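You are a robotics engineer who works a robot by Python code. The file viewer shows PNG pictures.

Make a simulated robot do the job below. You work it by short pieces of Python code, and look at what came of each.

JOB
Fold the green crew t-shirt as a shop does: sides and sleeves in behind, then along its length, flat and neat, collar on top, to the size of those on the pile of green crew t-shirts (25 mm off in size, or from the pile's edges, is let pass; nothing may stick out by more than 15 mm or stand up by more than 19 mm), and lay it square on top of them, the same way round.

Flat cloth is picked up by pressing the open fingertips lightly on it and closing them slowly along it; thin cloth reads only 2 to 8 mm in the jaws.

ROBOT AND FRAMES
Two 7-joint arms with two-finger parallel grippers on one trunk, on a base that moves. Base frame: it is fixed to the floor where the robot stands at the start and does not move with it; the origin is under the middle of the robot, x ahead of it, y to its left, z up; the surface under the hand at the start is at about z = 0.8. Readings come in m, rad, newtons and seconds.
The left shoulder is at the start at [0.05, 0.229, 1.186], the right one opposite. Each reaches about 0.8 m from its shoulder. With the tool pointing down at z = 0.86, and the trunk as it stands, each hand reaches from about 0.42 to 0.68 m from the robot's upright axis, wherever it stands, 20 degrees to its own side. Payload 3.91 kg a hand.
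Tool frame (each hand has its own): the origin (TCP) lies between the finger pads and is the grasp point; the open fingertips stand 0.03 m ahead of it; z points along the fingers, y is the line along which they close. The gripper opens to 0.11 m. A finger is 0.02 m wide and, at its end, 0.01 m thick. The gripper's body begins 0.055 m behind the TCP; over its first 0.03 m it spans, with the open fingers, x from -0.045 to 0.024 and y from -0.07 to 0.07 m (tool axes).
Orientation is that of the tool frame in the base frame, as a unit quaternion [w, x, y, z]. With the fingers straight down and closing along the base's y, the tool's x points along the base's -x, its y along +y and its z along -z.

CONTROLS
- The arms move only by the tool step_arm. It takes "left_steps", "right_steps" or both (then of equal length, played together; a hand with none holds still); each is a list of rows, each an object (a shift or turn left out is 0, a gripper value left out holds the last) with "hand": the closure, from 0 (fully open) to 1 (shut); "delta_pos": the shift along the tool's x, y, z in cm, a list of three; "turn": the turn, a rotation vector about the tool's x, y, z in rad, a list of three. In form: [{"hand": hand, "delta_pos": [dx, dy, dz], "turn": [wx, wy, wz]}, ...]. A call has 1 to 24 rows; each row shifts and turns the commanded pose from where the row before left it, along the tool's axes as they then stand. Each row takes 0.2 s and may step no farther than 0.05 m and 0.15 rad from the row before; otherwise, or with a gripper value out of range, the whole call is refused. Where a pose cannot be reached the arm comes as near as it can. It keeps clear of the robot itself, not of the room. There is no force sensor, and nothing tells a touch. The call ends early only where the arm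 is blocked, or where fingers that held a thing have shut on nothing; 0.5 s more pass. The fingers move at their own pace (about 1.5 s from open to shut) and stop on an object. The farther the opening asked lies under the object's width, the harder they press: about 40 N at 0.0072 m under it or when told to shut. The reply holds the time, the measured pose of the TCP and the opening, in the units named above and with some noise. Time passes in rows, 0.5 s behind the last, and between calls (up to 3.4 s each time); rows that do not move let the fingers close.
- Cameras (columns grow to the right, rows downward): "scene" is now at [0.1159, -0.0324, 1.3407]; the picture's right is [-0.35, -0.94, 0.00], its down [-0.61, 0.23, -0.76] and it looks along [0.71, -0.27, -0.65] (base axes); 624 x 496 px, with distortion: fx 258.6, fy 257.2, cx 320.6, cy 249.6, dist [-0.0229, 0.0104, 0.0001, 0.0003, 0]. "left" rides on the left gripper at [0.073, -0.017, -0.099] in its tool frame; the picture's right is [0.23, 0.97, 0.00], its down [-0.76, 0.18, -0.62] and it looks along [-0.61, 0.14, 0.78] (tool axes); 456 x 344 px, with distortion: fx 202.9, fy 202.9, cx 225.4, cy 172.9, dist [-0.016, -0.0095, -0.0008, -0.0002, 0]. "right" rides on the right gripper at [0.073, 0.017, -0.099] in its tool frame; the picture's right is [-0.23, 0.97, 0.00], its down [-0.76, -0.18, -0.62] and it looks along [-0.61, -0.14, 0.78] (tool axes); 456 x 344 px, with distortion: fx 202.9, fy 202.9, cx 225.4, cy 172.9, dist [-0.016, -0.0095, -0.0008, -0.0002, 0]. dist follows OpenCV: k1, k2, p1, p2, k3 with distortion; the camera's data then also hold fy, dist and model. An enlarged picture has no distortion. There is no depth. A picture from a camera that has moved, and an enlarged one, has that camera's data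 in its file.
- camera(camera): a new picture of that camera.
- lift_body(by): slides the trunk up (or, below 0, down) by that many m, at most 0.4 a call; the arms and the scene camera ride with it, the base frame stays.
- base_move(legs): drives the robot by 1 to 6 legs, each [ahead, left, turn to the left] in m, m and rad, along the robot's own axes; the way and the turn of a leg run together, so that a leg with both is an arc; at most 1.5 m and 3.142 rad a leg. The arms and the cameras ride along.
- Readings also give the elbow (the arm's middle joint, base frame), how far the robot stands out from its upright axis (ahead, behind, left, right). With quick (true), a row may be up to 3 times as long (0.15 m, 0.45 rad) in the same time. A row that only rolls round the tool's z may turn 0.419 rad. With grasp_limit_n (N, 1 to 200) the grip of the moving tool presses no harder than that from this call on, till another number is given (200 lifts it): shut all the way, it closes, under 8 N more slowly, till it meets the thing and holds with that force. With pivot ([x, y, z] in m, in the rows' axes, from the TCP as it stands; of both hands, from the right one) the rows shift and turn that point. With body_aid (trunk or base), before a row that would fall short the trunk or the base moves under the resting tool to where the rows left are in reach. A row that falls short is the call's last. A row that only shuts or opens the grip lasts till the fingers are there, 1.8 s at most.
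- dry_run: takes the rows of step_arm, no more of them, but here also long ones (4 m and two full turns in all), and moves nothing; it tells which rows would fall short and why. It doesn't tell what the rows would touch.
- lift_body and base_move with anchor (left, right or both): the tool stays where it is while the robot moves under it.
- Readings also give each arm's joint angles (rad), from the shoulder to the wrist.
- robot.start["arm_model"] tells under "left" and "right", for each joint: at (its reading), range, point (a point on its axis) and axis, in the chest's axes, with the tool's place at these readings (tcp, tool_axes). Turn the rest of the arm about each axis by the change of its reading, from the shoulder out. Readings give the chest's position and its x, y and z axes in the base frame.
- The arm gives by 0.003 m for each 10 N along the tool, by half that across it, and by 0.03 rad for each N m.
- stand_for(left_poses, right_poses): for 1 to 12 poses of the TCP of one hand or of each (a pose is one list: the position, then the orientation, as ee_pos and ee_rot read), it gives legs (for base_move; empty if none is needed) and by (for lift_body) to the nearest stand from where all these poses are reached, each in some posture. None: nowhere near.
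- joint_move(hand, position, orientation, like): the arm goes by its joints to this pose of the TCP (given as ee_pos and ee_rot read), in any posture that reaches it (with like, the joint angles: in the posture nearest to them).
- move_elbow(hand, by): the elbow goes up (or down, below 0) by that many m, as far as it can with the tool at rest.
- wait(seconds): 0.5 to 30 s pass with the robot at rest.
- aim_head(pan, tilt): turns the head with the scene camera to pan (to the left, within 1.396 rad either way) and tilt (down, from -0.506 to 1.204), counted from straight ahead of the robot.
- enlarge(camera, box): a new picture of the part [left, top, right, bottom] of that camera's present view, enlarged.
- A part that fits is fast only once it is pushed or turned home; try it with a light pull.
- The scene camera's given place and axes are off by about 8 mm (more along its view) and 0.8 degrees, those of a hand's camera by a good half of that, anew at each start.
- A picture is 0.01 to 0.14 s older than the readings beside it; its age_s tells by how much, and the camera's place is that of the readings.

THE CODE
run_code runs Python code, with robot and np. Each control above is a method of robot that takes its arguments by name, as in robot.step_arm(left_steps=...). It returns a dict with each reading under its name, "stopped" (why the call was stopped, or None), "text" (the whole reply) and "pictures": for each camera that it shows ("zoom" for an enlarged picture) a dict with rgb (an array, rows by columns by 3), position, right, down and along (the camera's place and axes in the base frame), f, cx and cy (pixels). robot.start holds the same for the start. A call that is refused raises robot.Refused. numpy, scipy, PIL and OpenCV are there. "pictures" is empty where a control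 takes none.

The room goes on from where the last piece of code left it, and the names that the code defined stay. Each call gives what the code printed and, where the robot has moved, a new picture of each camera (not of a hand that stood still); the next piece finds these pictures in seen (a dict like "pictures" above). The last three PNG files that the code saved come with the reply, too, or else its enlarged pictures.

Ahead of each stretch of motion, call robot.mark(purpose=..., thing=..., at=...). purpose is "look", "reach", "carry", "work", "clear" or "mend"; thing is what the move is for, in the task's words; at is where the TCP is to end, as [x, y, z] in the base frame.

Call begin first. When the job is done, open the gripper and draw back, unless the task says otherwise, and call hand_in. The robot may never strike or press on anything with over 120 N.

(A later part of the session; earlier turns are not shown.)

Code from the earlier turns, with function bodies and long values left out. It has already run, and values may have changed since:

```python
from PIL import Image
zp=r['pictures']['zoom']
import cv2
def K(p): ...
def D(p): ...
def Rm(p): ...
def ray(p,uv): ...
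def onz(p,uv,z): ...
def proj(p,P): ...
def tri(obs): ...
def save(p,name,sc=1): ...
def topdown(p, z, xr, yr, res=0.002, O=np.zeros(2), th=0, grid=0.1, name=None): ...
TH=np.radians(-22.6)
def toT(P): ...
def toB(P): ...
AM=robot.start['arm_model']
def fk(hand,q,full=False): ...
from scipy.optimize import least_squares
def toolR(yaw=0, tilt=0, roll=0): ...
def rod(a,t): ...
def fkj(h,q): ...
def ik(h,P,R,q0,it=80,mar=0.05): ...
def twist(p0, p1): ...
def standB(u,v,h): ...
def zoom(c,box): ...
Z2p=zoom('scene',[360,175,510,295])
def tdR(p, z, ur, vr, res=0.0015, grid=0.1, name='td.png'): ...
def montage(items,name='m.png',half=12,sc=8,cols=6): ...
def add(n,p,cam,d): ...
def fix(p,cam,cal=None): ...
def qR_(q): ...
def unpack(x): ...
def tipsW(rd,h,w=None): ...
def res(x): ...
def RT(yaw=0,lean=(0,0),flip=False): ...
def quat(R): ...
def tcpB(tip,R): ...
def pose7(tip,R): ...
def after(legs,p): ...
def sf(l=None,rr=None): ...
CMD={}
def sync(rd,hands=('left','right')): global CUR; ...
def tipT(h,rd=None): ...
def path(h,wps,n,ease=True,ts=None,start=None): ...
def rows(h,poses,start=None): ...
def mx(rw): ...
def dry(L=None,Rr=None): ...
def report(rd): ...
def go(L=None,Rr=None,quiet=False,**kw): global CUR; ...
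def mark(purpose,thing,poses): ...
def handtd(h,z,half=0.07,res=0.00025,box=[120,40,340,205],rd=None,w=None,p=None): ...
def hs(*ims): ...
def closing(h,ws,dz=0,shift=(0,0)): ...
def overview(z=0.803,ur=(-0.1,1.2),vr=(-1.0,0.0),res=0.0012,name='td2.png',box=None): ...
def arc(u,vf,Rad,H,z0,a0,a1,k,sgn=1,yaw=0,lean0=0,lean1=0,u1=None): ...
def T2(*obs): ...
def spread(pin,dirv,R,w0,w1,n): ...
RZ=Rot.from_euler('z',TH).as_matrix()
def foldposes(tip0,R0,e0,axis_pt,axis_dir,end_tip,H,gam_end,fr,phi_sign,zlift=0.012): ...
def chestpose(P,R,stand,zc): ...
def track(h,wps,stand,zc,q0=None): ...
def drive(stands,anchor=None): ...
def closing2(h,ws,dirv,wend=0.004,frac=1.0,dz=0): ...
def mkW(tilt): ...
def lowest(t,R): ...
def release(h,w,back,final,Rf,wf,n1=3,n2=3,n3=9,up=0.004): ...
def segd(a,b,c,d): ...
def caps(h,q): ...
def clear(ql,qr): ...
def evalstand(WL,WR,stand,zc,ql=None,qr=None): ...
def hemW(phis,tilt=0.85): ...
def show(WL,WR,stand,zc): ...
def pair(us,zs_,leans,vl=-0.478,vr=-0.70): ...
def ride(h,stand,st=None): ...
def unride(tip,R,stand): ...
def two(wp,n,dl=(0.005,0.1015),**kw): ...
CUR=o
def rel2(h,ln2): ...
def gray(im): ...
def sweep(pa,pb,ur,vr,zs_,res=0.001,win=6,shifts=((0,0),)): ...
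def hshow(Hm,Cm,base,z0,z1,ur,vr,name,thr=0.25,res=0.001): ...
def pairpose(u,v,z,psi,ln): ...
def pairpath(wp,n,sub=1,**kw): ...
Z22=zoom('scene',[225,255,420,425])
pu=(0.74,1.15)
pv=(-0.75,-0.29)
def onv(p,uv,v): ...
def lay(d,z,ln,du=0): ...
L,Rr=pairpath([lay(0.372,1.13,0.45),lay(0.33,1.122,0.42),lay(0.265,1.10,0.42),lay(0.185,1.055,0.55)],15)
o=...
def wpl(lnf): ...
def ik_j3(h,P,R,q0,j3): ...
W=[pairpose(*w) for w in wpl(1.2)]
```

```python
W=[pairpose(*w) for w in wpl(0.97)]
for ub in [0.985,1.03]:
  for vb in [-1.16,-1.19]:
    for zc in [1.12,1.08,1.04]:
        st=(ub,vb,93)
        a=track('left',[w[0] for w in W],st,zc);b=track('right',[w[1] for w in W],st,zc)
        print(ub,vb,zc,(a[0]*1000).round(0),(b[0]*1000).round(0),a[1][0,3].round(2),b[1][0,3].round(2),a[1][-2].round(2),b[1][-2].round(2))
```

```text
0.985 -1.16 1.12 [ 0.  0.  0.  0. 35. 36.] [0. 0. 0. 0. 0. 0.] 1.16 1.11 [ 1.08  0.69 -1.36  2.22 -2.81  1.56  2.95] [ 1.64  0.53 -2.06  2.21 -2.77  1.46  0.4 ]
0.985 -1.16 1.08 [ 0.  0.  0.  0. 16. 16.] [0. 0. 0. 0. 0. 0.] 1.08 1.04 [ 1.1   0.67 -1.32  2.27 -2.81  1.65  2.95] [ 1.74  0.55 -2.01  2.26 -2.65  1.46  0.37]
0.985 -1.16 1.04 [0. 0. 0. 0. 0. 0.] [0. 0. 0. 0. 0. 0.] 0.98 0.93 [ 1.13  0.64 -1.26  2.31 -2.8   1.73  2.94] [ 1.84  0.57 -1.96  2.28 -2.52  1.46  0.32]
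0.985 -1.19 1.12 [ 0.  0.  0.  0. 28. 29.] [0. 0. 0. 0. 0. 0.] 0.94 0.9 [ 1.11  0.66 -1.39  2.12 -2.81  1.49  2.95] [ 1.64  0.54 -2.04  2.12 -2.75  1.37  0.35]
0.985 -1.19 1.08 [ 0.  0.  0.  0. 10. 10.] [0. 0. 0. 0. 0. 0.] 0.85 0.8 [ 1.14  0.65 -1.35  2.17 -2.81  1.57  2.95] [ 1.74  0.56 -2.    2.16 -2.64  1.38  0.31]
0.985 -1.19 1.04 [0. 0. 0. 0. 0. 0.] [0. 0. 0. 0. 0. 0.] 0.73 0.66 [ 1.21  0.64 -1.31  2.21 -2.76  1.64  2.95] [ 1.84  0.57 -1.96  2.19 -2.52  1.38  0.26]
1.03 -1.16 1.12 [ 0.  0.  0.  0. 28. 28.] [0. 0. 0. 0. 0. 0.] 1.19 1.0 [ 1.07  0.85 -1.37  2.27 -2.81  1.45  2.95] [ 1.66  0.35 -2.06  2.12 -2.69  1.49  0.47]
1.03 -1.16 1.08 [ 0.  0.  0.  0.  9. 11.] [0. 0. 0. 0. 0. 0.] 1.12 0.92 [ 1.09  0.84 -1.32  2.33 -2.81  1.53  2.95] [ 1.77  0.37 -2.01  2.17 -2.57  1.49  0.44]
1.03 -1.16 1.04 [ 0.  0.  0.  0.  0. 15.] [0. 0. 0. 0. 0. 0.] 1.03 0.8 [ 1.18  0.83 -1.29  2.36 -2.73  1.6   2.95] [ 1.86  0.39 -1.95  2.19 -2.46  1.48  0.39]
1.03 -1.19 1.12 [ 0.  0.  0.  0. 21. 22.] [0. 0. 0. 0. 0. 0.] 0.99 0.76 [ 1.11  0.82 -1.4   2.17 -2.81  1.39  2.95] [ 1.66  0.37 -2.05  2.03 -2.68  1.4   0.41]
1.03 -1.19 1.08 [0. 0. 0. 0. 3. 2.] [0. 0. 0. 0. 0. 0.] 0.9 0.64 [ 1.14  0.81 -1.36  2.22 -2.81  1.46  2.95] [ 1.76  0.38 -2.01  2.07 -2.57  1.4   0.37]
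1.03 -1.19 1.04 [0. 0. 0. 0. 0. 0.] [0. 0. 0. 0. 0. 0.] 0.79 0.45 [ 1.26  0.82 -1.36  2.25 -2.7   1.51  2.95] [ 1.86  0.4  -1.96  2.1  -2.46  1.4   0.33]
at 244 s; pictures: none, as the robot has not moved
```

```python
robot.mark(purpose='carry',thing='folded green crew t-shirt onto the pile',at=[float(x) for x in CMD['left'][0]])
o=drive([(1.0,-1.18,93)],anchor='both')
o=robot.lift_body(by=-0.23,anchor='both');sync(o);report(o)
L,Rr=pairpath([lay(0.145,1.022,0.66),lay(0.10,0.975,0.78),lay(0.055,0.925,0.9),lay(0.018,0.892,0.97)],15)
o=dry(L,Rr)
```

```text
stopped: None t 248.9 base [ 1.0033 -1.1761 93.1884] chest z 1.2734
left tip [ 0.8366 -0.4951  1.053 ] err mm [0. 0. 0.] rot err [0. 0. 0.] w 0.0053 q [1.401, 0.358, -1.374, 1.141, -2.171, 1.241, 2.393] elb [ 0.66 -0.85  1.23]
right tip [ 1.0391 -0.4815  1.0558] err mm [0. 0. 0.] rot err [0. 0. 0.] w 0.0067 q [1.599, 0.222, -1.737, 1.038, -1.901, 1.089, -0.635] elb [ 1.26 -0.8   1.28]
stopped: None t 253.2 base [ 1.0034 -1.1762 93.1884] chest z 1.0446
left tip [ 0.8366 -0.4956  1.0538] err mm [0. 0. 0.] rot err [0. 0. 0.] w 0.0053 q [1.792, 0.225, -1.244, 0.878, -1.986, 1.557, 2.176] elb [ 0.7  -0.85  1.12]
right tip [ 1.039  -0.4819  1.0562] err mm [0. 0. 0.] rot err [0. 0. 0.] w 0.0067 q [1.93, 0.098, -1.564, 0.738, -1.688, 1.422, -0.932] elb [ 1.22 -0.82  1.15]
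{'left_steps': (np.float64(2.13), np.float64(0.037)), 'right_steps': (np.float64(2.13), np.float64(0.037))}
every row is in reach
at 253 s; pictures: scene, right
```

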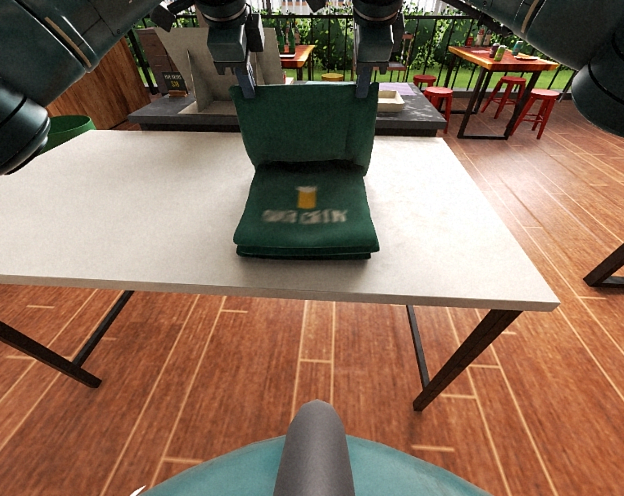

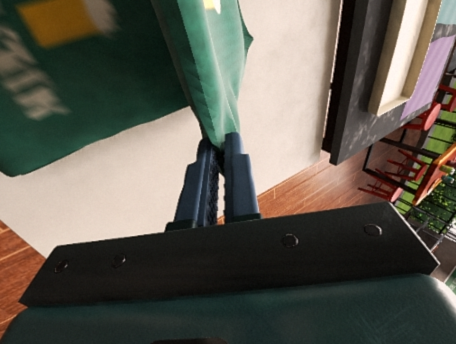

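```python
Z23=zoom('scene',[215,70,400,270])
mark('carry','folded green crew t-shirt onto the pile',L)
o=go(L,Rr)
Z24=zoom('scene',[205,135,410,290])
Image.fromarray(hs(Z23['rgb'],Z24['rgb'])).save('z.png')
tdR(fix(Z24,'scene'),0.865,pu,pv,res=0.0008,grid=0.05,name='td.png');
```

```text
stopped: None t 257.2 base [ 1.0034 -1.1762 93.1884] chest z 1.0429
left tip [ 0.8501 -0.6637  0.8901] err mm [ 0.2 -0.5 -0.4] rot err [ 0.002 -0.006 -0.005] w 0.0053 q [1.34, 0.726, -1.426, 2.213, -2.674, 1.536, 3.012] elb [ 0.57 -0.91  0.99]
right tip [ 1.0509 -0.6503  0.8935] err mm [-1.1  0.6 -0. ] rot err [ 0.003 -0.004  0.   ] w 0.0064 q [1.761, 0.529, -1.854, 2.136, -2.506, 1.442, 0.204] elb [ 1.35 -0.83  1.09]
at 257 s; pictures: scene, right, left, z.png, td.png
```

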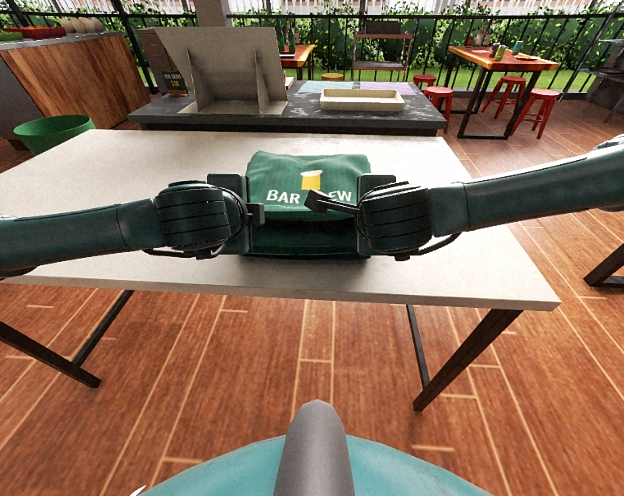

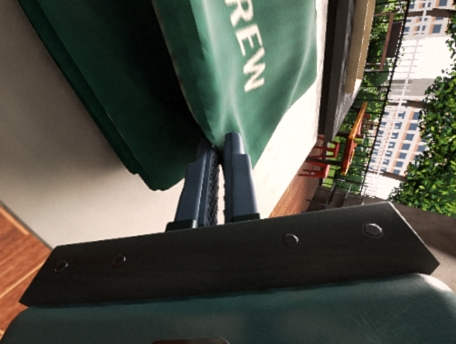

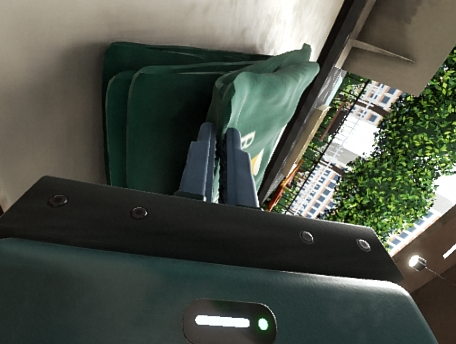

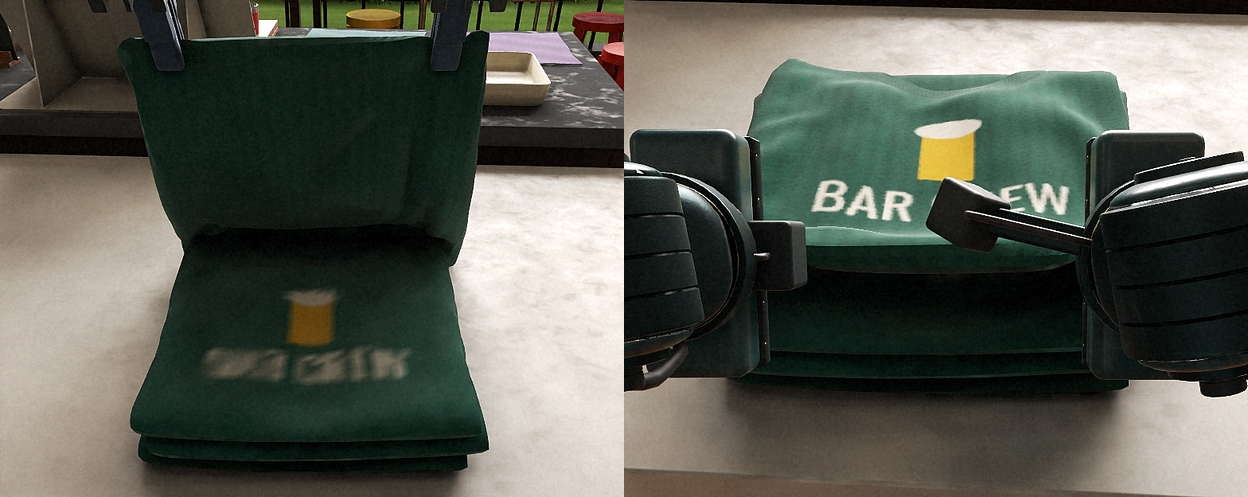

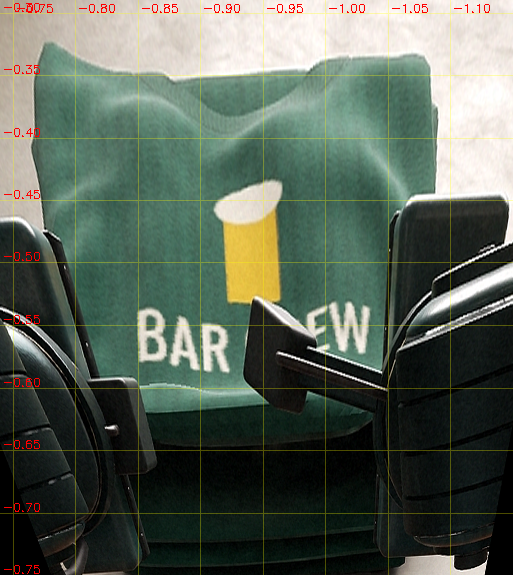

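```python
Zl24=zoom('left',[190,20,350,140]);Zr24=zoom('right',[200,0,360,180]);Z24b=zoom('scene',[235,140,385,215])
Image.fromarray(hs(Zl24['rgb'],Zr24['rgb'])).resize((1368,520),Image.LANCZOS).save('z.png');save(Z24b,'z2.png',1.5)
print(toT(fix(Zl24,'left')['position']),toT(fix(Zr24,'right')['position']),toT(fix(Z24b,'scene')['position']))
```

```text
[ 0.7864 -0.7834  0.9549] [ 0.9821 -0.7473  0.9818] [ 0.9966 -1.0463  1.178 ]
at 258 s; pictures: z.png, z2.png
```

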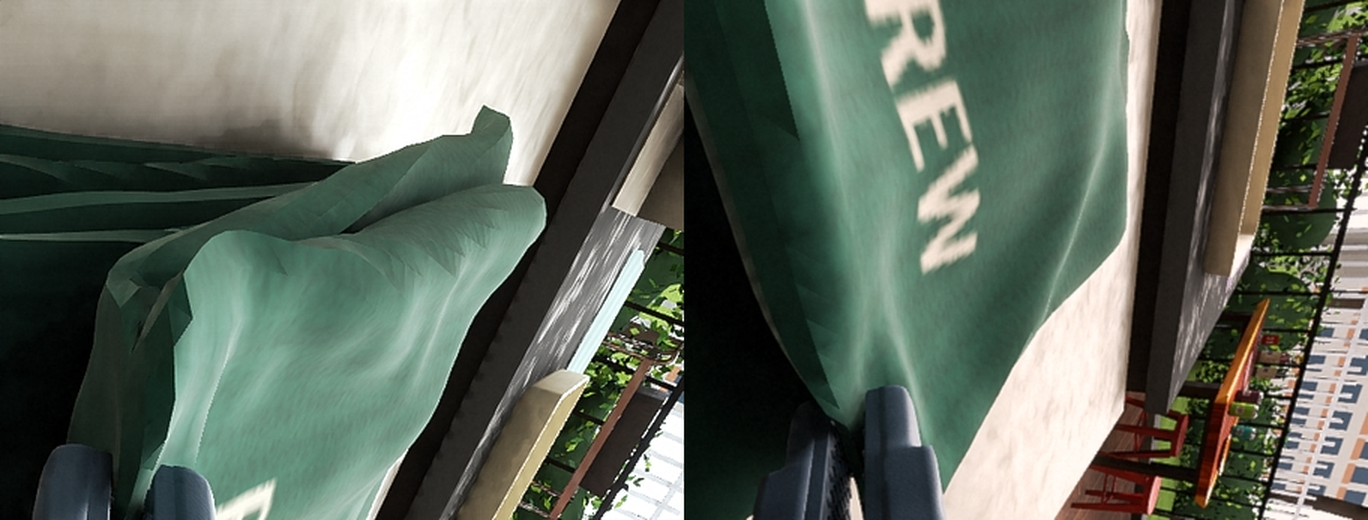

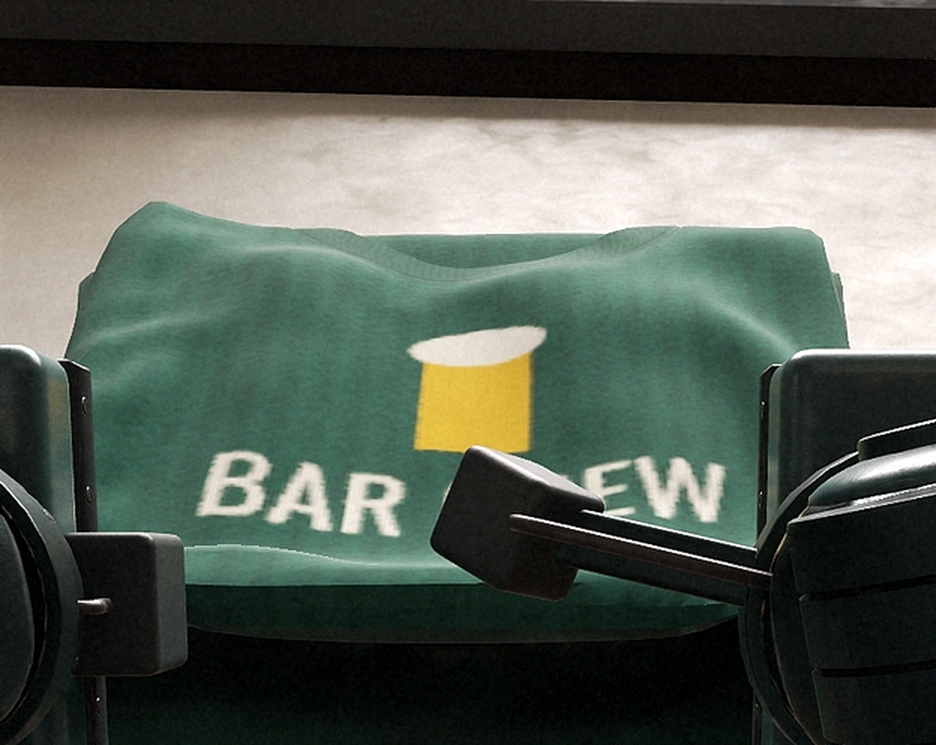

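```python
k=1/1.5
print('top L corner',T2((Z24b,'scene',(157*k,203*k)),(Zl24,'left',(543*k,200*k))))
print('hem L corner',T2((Z24b,'scene',(90*k,274*k)),(Zl24,'left',(508*k,117*k))),T2((Z24b,'scene',(79*k,284*k)),(Zl24,'left',(484*k,106*k))))
print('top R corner',T2((Z24b,'scene',(818*k,235*k)),(Zr24,'right',((1124-684)*k,235*k))))
print('W',T2((Z24b,'scene',(722*k,465*k)),(Zr24,'right',((975-684)*k,250*k))))
print(toT(onz(fix(Z24b,'scene'),np.array([[840,274],[848,340]])*k,0.865)),toT(onz(fix(Z24b,'scene'),np.array([[840,274],[848,340]])*k,0.875)))
```

```text
top L corner (array([ 0.7911, -0.3605,  0.8781]), array([0.0022, 0.0022]))
hem L corner (array([ 0.769 , -0.399 ,  0.8615]), array([0.0038, 0.0038])) (array([ 0.7666, -0.4043,  0.856 ]), array([0.0073, 0.0073]))
top R corner (array([ 1.0776, -0.3713,  0.8793]), array([0.0016, 0.0016]))
W (array([ 1.0326, -0.5594,  0.8808]), array([0.0014, 0.0014]))
[[ 1.0894 -0.3798  0.865 ]
 [ 1.0881 -0.4389  0.865 ]] [[ 1.0864 -0.4011  0.875 ]
 [ 1.0851 -0.4583  0.875 ]]
at 258 s; pictures: none, as the robot has not moved
```

```python
for ln in [0.97,0.92,0.87,0.82]:
    wl=pairpose(*lay(-0.004,0.881,ln))[0];wr=pairpose(*lay(0.002,0.881,ln))[1]
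    L=path('left',[wl],5);Rr=path('right',[wr],5)
    out=[]
    for h,P_,w in (('left',L,wl),('right',Rr,wr)):
        t=np.array(w[0]);z=RZ.T@w[1][:,2]
        Q=path(h,[(t+[0,0,0.005],None,0.022)],4,ease=False,start=P_[-1])
        Q+=path(h,[(t+[0,0,0.005]-z*0.035,None,None)],5,start=Q[-1])
        out.append(Q)
    o=dry(L+out[0],Rr+out[1])
    if 'every row' in o['text']: break
print(ln)
if 'every row' in o['text']:
    mark('carry','folded green crew t-shirt onto the pile',L)
    o=go(L,Rr)
    a=zoom('left',[90,20,350,200]);b=zoom('right',[90,20,350,200]);Image.fromarray(hs(a['rgb'],b['rgb'])).save('z.png')
```

```text
{'left_steps': (np.float64(0.89), np.float64(0.0)), 'right_steps': (np.float64(0.89), np.float64(0.0))}
every row is in reach
0.97
stopped: None t 259.2 base [ 1.0034 -1.1762 93.1884] chest z 1.0434
left tip [ 0.8514 -0.6854  0.8795] err mm [ 0.2 -0.3  0. ] rot err [-0.004 -0.004  0.001] w 0.0053 q [1.246, 0.73, -1.389, 2.286, -2.749, 1.602, 3.011] elb [ 0.57 -0.92  0.97]
right tip [ 1.052  -0.6673  0.8828] err mm [-1.  -0.5  0.3] rot err [ 0.005 -0.006  0.002] w 0.0064 q [1.742, 0.525, -1.869, 2.189, -2.539, 1.484, 0.251] elb [ 1.35 -0.83  1.09]
at 260 s; pictures: scene, right, left, z.png
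```

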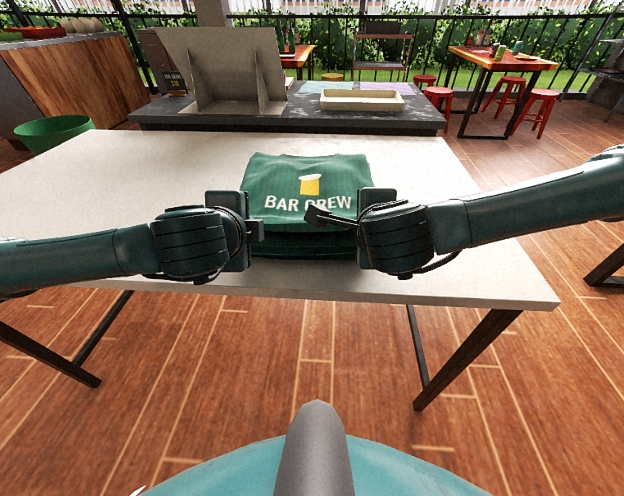

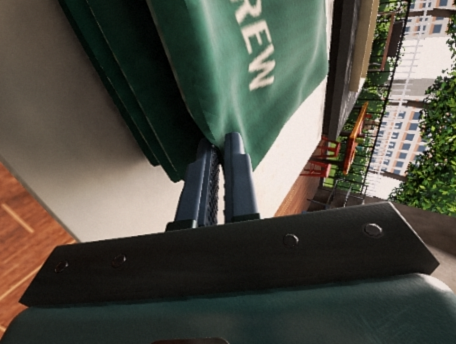

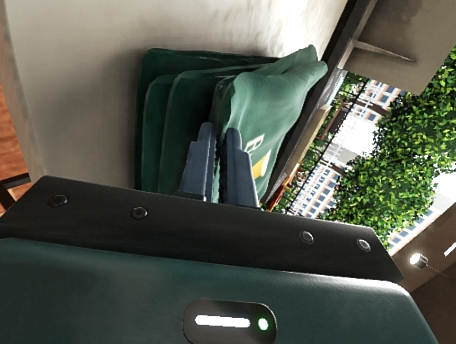

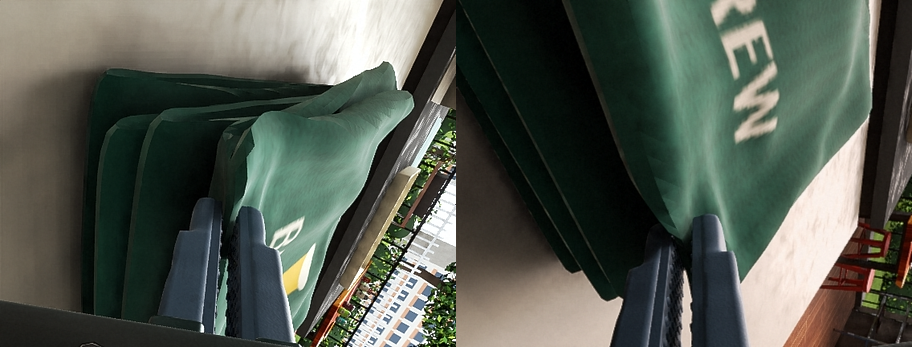

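```python
L,Rr=out
RLn=RT(np.pi+np.radians(93.5),(0,0.3))
L=L+path('left',[([0.81,-0.735,0.96],RT(np.pi+np.radians(93.5),(0,0.7)),0.022),([0.74,-0.67,0.97],RLn,0.012)],13,start=L[-1])
Rr=Rr+path('right',[([1.10,-0.715,0.96],RT(np.pi+np.radians(93.5),(0,0.7)),0.022),([1.19,-0.65,0.97],RLn,0.012)],13,start=Rr[-1])
o=dry(L,Rr)
if 'every row' in o['text']:
    mark('clear','folded green crew t-shirt',L)
    o=go(L,Rr)
    Z25=zoom('scene',[205,135,410,290]);save(Z25,'z.png',1.3)
```

```text
{'left_steps': (np.float64(1.73), np.float64(0.07)), 'right_steps': (np.float64(1.83), np.float64(0.065))}
every row is in reach
stopped: None t 268.2 base [ 1.0034 -1.1762 93.1884] chest z 1.0443
left tip [ 0.7397 -0.6704  0.9688] err mm [-0.3 -0.4 -1.2] rot err [-0.002 -0.008  0.001] w 0.0123 q [1.545, 0.815, -1.1, 1.726, -1.744, 1.808, 2.414] elb [ 0.55 -0.93  1.05]
right tip [ 1.1894 -0.6504  0.9694] err mm [-0.6 -0.4 -0.6] rot err [0.001 0.001 0.002] w 0.0118 q [1.932, 0.817, -1.616, 1.749, -1.539, 1.576, -0.644] elb [ 1.43 -0.89  1.12]
at 268 s; pictures: scene, right, left, z.png
```

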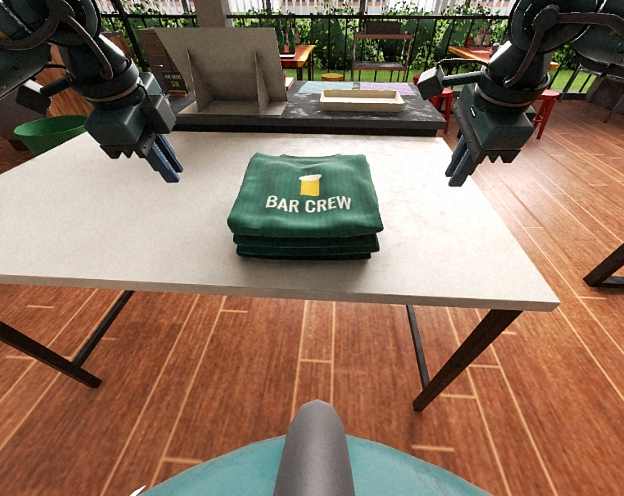

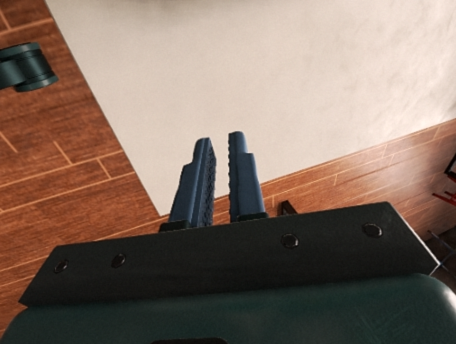

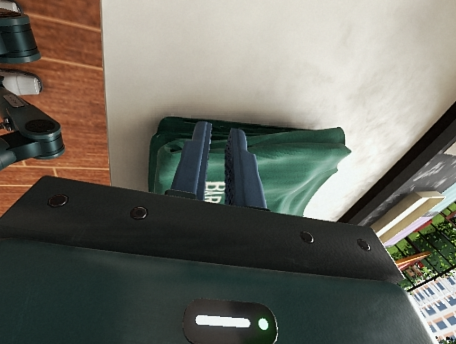

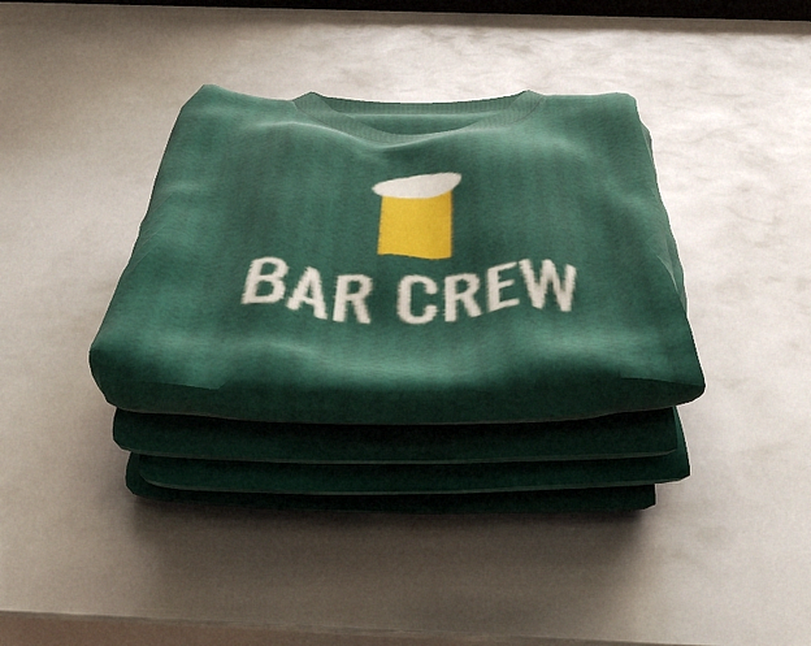

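```python
Z25=zoom('scene',[220,145,395,270]);Zl25=zoom('left',[140,95,360,230])
robot.mark(purpose='look',thing='folded green crew t-shirt on the pile',at=[float(x) for x in toB([0.70,-0.48,1.0])])
o=robot.lift_body(by=0.22,anchor='both');sync(o)
Z26=zoom('scene',[225,185,400,330])
o=drive([(0.965,-0.975,93.2)])
Z27=zoom('scene',[225,245,420,425])
a=tdR(fix(Z27,'scene'),0.875,pu,pv,res=0.0007,grid=0.05,name='td.png');save(Z27,'z.png',1.3)
```

```text
stopped: None t 274.0 base [ 0.9678 -0.9791 93.5322] chest z 1.2626
left tip [ 0.7001 -0.4707  0.9693] err mm [0. 0. 0.] rot err [0. 0. 0.] w 0.0123 q [1.152, 0.876, -1.285, 1.784, -2.054, 1.374, 2.456] elb [ 0.5  -0.76  1.18]
right tip [ 1.1491 -0.4503  0.9692] err mm [0. 0. 0.] rot err [0. 0. 0.] w 0.0118 q [1.555, 0.827, -1.817, 1.81, -1.922, 1.185, -0.49] elb [ 1.39 -0.68  1.25]
at 274 s; pictures: scene, right, left, td.png, z.png
```

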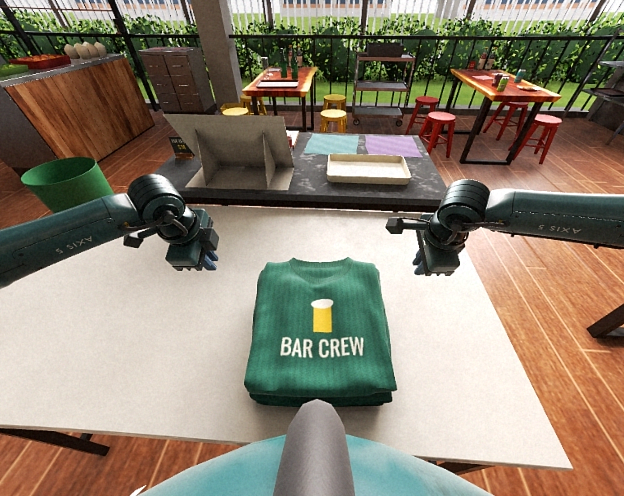

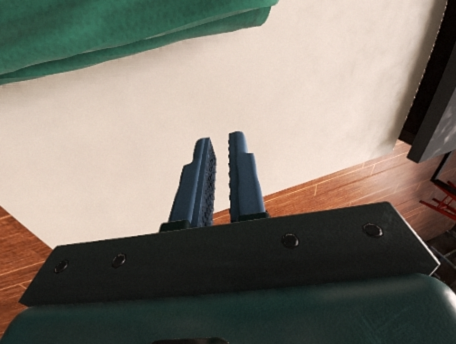

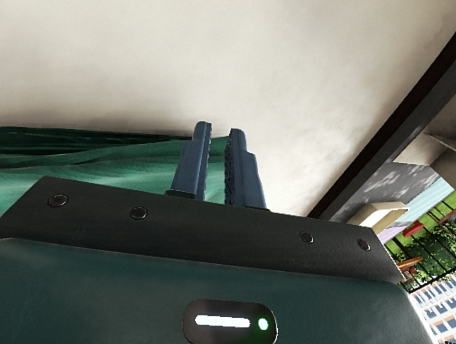

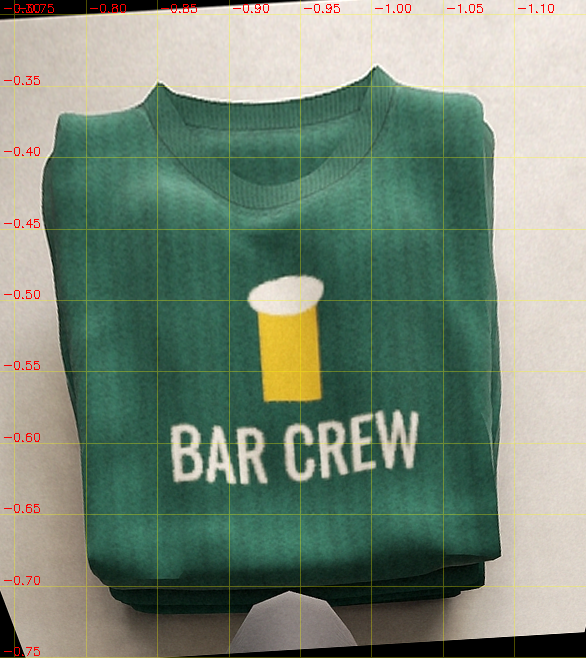

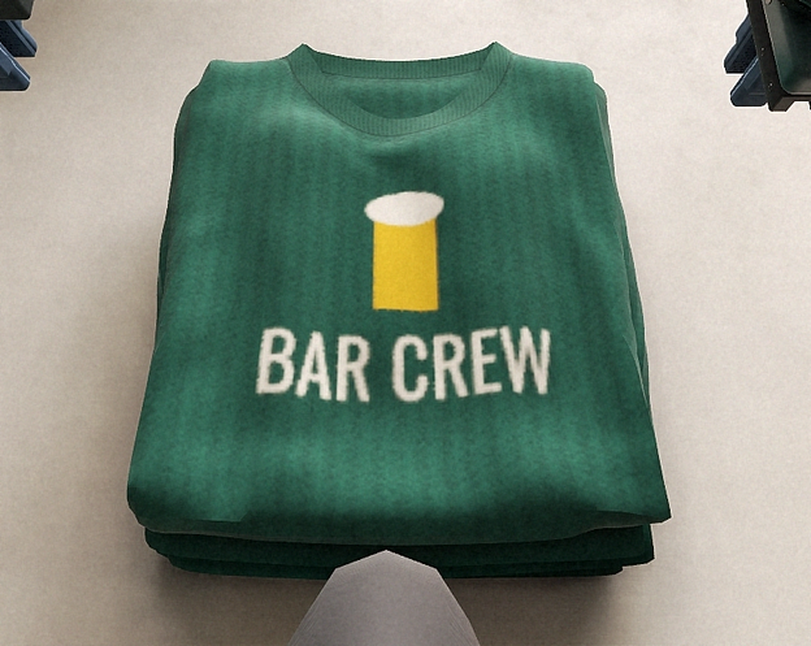

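```python
def hshow(Hm,Cm,base,z0,z1,name,thr=0.25,step=25,sc=1.7):
    col=cv2.applyColorMap(np.clip((Hm-z0)/(z1-z0)*255,0,255).astype('u1'),cv2.COLORMAP_JET)[...,::-1].copy()
    col[Cm<thr]=0;col=cv2.resize(col,None,fx=sc,fy=sc,interpolation=cv2.INTER_NEAREST)
    for i in range(12,Hm.shape[0],step):
        for j in range(12,Hm.shape[1],step):
            m=Cm[i-5:i+5,j-5:j+5]>thr
            if m.mean()>0.4:
                t='%d'%round((np.median(Hm[i-5:i+5,j-5:j+5][m])-0.8)*1000)
                cv2.putText(col,t,(int(j*sc)-8,int(i*sc)+4),0,0.45,(0,0,0),3);cv2.putText(col,t,(int(j*sc)-8,int(i*sc)+4),0,0.45,(255,255,255),1)
    Image.fromarray(hs(cv2.resize(base,None,fx=sc,fy=sc),col)).save(name)
hu=(0.75,1.11);hv=(-0.73,-0.32)
Hm,Cm,sft,sc=sweep(fix(Z26,'scene'),fix(Z27,'scene'),hu,hv,np.arange(0.84,0.91,0.001),shifts=[(0,i) for i in range(-4,5)],win=7);print(sft,sc)
hshow(Hm,Cm,tdR(fix(Z27,'scene'),0.875,hu,hv,res=0.001,grid=0.05,name=None),0.85,0.9,'h.png')
Zl27=zoom('left',[0,90,250,230]);Zr27=zoom('right',[0,0,300,110])
Image.fromarray(hs(Zl27['rgb'],Zr27['rgb'])).resize((1368,520),Image.LANCZOS).save('z.png');save(Zl25,'z2.png',1.6)
```

```text
(0, 0) 0.6041154525586947
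at 274 s; pictures: h.png, z.png, z2.png
```

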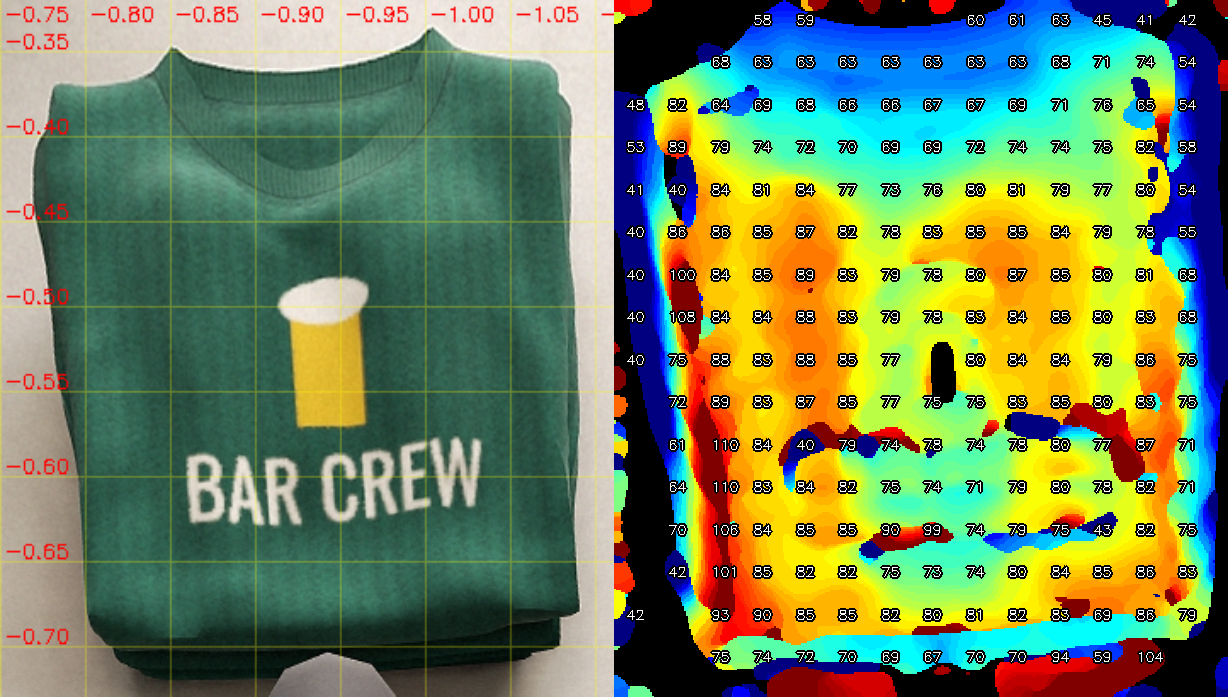

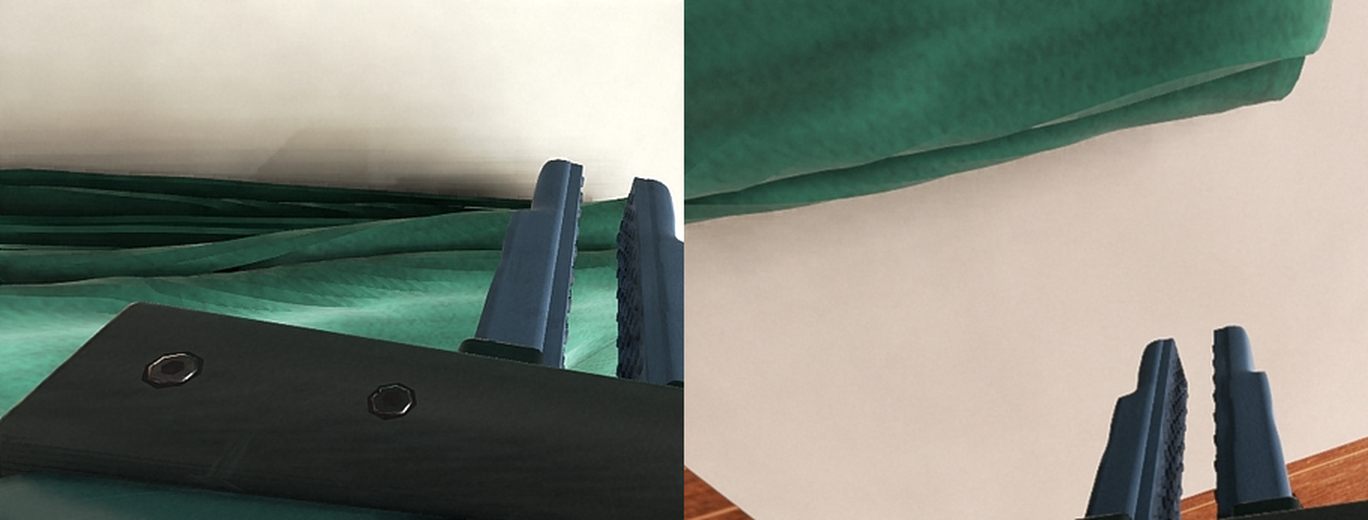

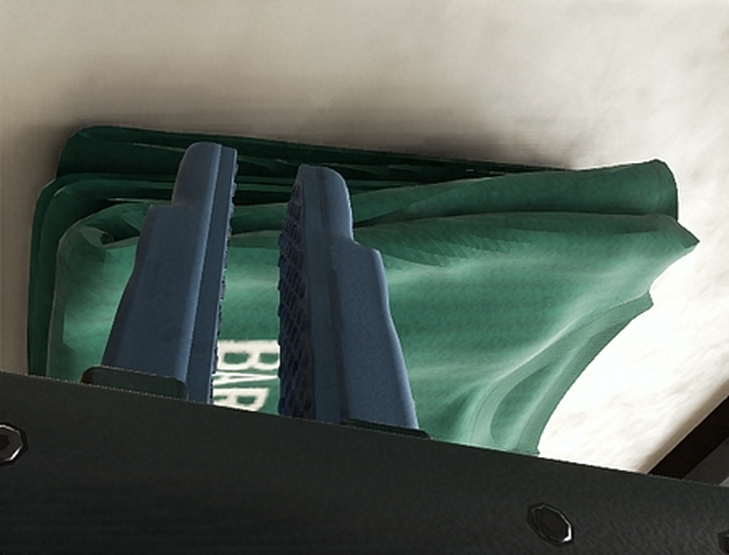

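```python
PO=np.array([0.938,-0.52]);PA=np.radians(3.5);PR=np.array([[np.cos(PA),-np.sin(PA)],[np.sin(PA),np.cos(PA)]])
def toP(T): T=np.array(T,float);o_=T.copy();o_[...,:2]=(T[...,:2]-PO)@PR;return o_
def frP(x,y,z): return np.r_[PO+PR@np.array([x,y]),z]
def tdP(p,z,res=0.0007,grid=0.02,hw=0.2,hl=0.22):
    return topdown(p,z,(-hl,hl),(-hw,hw),res=res,O=toB(PO),th=TH+np.pi/2+PA,grid=grid)
for a,b,n in [((303,61),(228,66),'collar')]: pass
print('glass',T2((Z22,'scene',(363/1.3,357/1.3)),(Z2p,'scene',(270,253)),(zp,'scene',(336,240))))
print('text L',T2((Z22,'scene',(236/1.3,446/1.3)),(Z2p,'scene',(203,320))))
print('text R',T2((Z22,'scene',(552/1.3,446/1.3)),(Z2p,'scene',(455,284))))
print('neck',T2((Z22,'scene',(395/1.3,146/1.3)),(Z2p,'scene',(175,125))))
print('hem R corner',toP(T2((Z27,'scene',(607/1.3,95/1.3)),(Zr27,'right',((1283-684)/1.5,99/1.5)))[0]))
print('top R corner',toP(T2((Z27,'scene',(592/1.3,70/1.3)),(Zr27,'right',((1322-684)/1.5,45/1.5)))[0]))
print('hem L corner',toP(T2((Z27,'scene',(186/1.3,95/1.3)),(Zl25,'left',(662/1.6,160/1.6)))[0]))
print('top L corner',toP(T2((Z27,'scene',(211/1.3,61/1.3)),(Zl25,'left',(698/1.6,240/1.6)))[0]))
Image.fromarray(hs(tdP(fix(Z22,'scene'),0.845),tdP(fix(Z27,'scene'),0.865))).save('td.png')
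```

```text
glass (array([ 0.9184, -0.5813,  0.8509]), array([0.0021, 0.001 , 0.0017]))
text L (array([ 0.8503, -0.6362,  0.8506]), array([0.001, 0.001]))
text R (array([ 1.0256, -0.628 ,  0.8515]), array([0.0002, 0.0002]))
neck (array([ 0.9237, -0.4147,  0.8364]), array([0.0053, 0.0053]))
hem R corner [0.1629 0.1498 0.8461]
top R corner [0.1471 0.1576 0.8699]
hem L corner [-0.1663  0.1425  0.8462]
top L corner [-0.1424  0.1457  0.8863]
at 274 s; pictures: td.png
```

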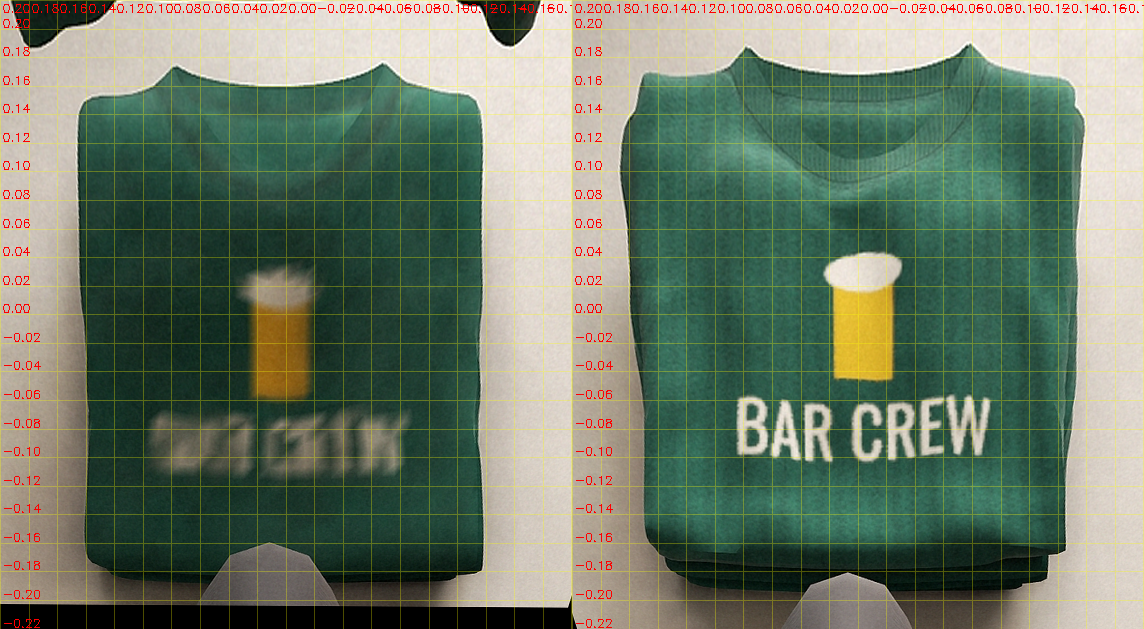

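```python
XH=PR[:,0];YH=PR[:,1];YAWP=np.pi+np.radians(93.5)
def side(sg,face,y,z,ln=0.2,w=0.09):
    """sg -1 left, +1 right; face = |x'| of the finger's inner lower edge"""
    return (frP(sg*(face+0.0098),y,z+0.002+(0.002 if sg>0 else -0.0015)),RT(YAWP,tuple(-sg*ln*XH)),w)
L=path('left',[side(-1,0.20,0.075,0.89),side(-1,0.185,0.075,0.823)],11)
Rr=path('right',[side(1,0.198,0.078,0.89),side(1,0.182,0.078,0.823)],11)
o=dry(L,Rr)
if 'every row' in o['text']:
    mark('mend','lower half of the green crew t-shirt, to tuck its sides in',L)
    o=go(L,Rr)
    a=zoom('left',[60,40,400,230]);b=zoom('right',[60,0,400,220]);Image.fromarray(hs(a['rgb'],b['rgb'])).save('z.png')
```

```text
{'left_steps': (np.float64(1.76), np.float64(0.073)), 'right_steps': (np.float64(1.7), np.float64(0.079))}
every row is in reach
stopped: None t 276.7 base [ 0.9677 -0.9786 93.5322] chest z 1.2626
left tip [ 0.7396 -0.4565  0.8236] err mm [0.6 0.6 0.1] rot err [ 0.002 -0.004 -0.004] w 0.0899 q [0.988, 0.571, -1.293, 1.164, -1.815, 1.225, 2.098] elb [ 0.57 -0.72  1.12]
right tip [ 1.1244 -0.4299  0.8269] err mm [-0.3  0.5 -0.1] rot err [-0.003 -0.     0.002] w 0.0902 q [1.234, 0.572, -1.737, 1.154, -1.513, 1.028, -1.026] elb [ 1.33 -0.65  1.17]
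at 277 s; pictures: scene, right, left, z.png
```

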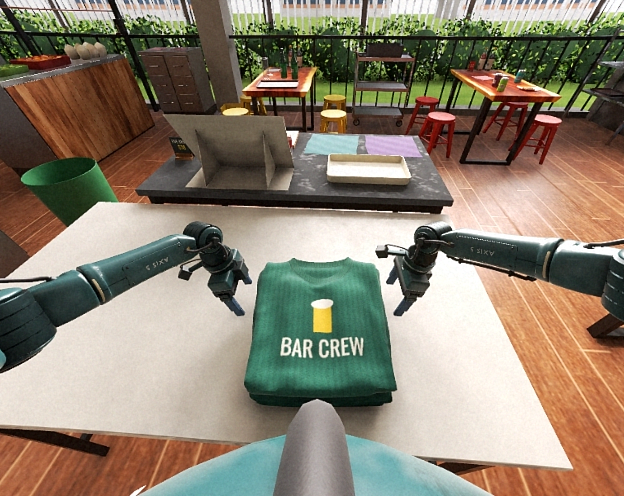

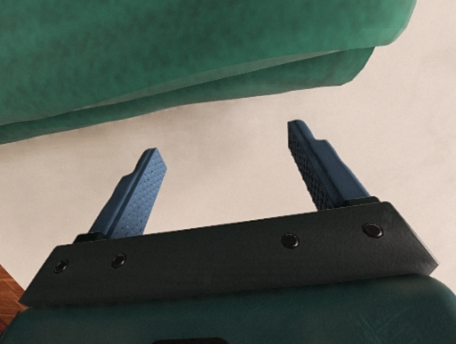

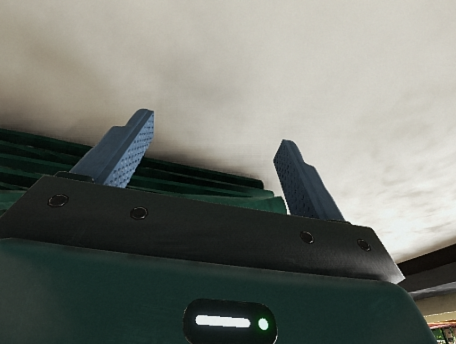

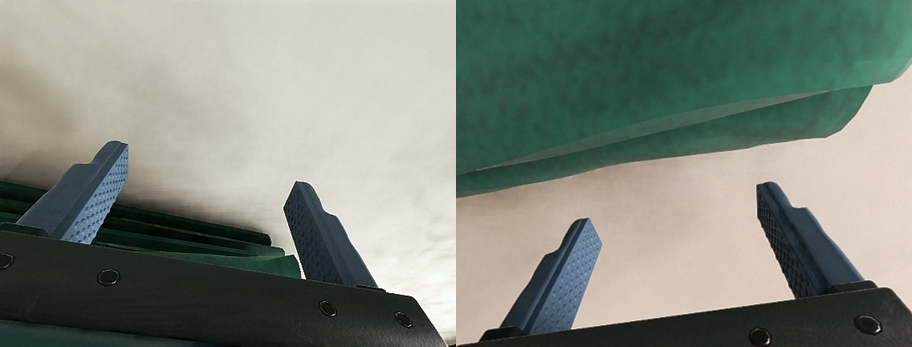

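```python
print('hem L',[toP(x) if i==0 else x for i,x in enumerate(T2((seen['left'],'left',(283,197)),(Zl25,'left',(662/1.6,160/1.6)),(Z27,'scene',(186/1.3,95/1.3))))])
print('hem R',[toP(x) if i==0 else x for i,x in enumerate(T2((seen['right'],'right',(343,85)),(Zr27,'right',((1283-684)/1.5,99/1.5)),(Z27,'scene',(607/1.3,95/1.3))))])
print('pile L far corners',toP(toT(onz(fix(seen['left'],'left'),[[262,182]],0.806))),toP(toT(onz(fix(seen['left'],'left'),[[272,192]],0.824))))
for h in ('left','right'): print(h,toP(toT(tipsW(CUR,h))))
```

```text
hem L [array([-0.1664,  0.1384,  0.8478]), array([0.0032, 0.0032, 0.0063])]
hem R [array([0.1634, 0.1524, 0.8434]), array([0.0014, 0.0029, 0.0033])]
pile L far corners [[-0.1325  0.134   0.806 ]] [[-0.1418  0.1393  0.824 ]]
left [[-0.2041  0.1204  0.8215]
 [-0.1845  0.1205  0.8255]
 [-0.2038  0.0305  0.8217]
 [-0.1842  0.0306  0.8258]]
right [[0.1818 0.1237 0.829 ]
 [0.2014 0.1236 0.825 ]
 [0.1816 0.0335 0.8288]
 [0.2012 0.0334 0.8248]]
at 277 s; pictures: none, as the robot has not moved
```

```python
L=path('left',[side(-1,0.166,0.071,0.825),side(-1,0.147,0.071,0.842),side(-1,0.141,0.071,0.852),side(-1,0.135,0.071,0.856)],12)
Rr=path('right',[side(1,0.163,0.08,0.825),side(1,0.144,0.08,0.842),side(1,0.138,0.08,0.852),side(1,0.132,0.08,0.856)],12)
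mark('mend','lower half of the green crew t-shirt, to tuck its sides in',L)
o=go(L,Rr)
Z28=zoom('scene',[225,245,420,425]);a=zoom('left',[60,40,400,230]);b=zoom('right',[60,0,400,220]);Image.fromarray(hs(a['rgb'],b['rgb'])).save('z.png')
L=path('left',[side(-1,0.175,0.071,0.858)],5);Rr=path('right',[side(1,0.172,0.08,0.858)],5)
o=go(L,Rr,quiet=True)
Z29=zoom('scene',[225,245,420,425])
Image.fromarray(hs(tdP(fix(Z28,'scene'),0.865),tdP(fix(Z29,'scene'),0.865))).save('td.png')
```

```text
stopped: None t 279.6 base [ 0.9677 -0.9786 93.5322] chest z 1.2626
left tip [ 0.7886 -0.4579  0.8575] err mm [-0.6  0.1  1. ] rot err [ 0.    -0.001 -0.006] w 0.0899 q [1.037, 0.525, -1.3, 1.265, -1.847, 1.293, 2.255] elb [ 0.58 -0.71  1.13]
right tip [ 1.0763 -0.4311  0.8607] err mm [1.6 0.4 0.7] rot err [ 0.    -0.003  0.004] w 0.0902 q [1.297, 0.51, -1.733, 1.215, -1.538, 1.082, -0.888] elb [ 1.31 -0.64  1.18]
at 281 s; pictures: scene, right, left, z.png, td.png
```

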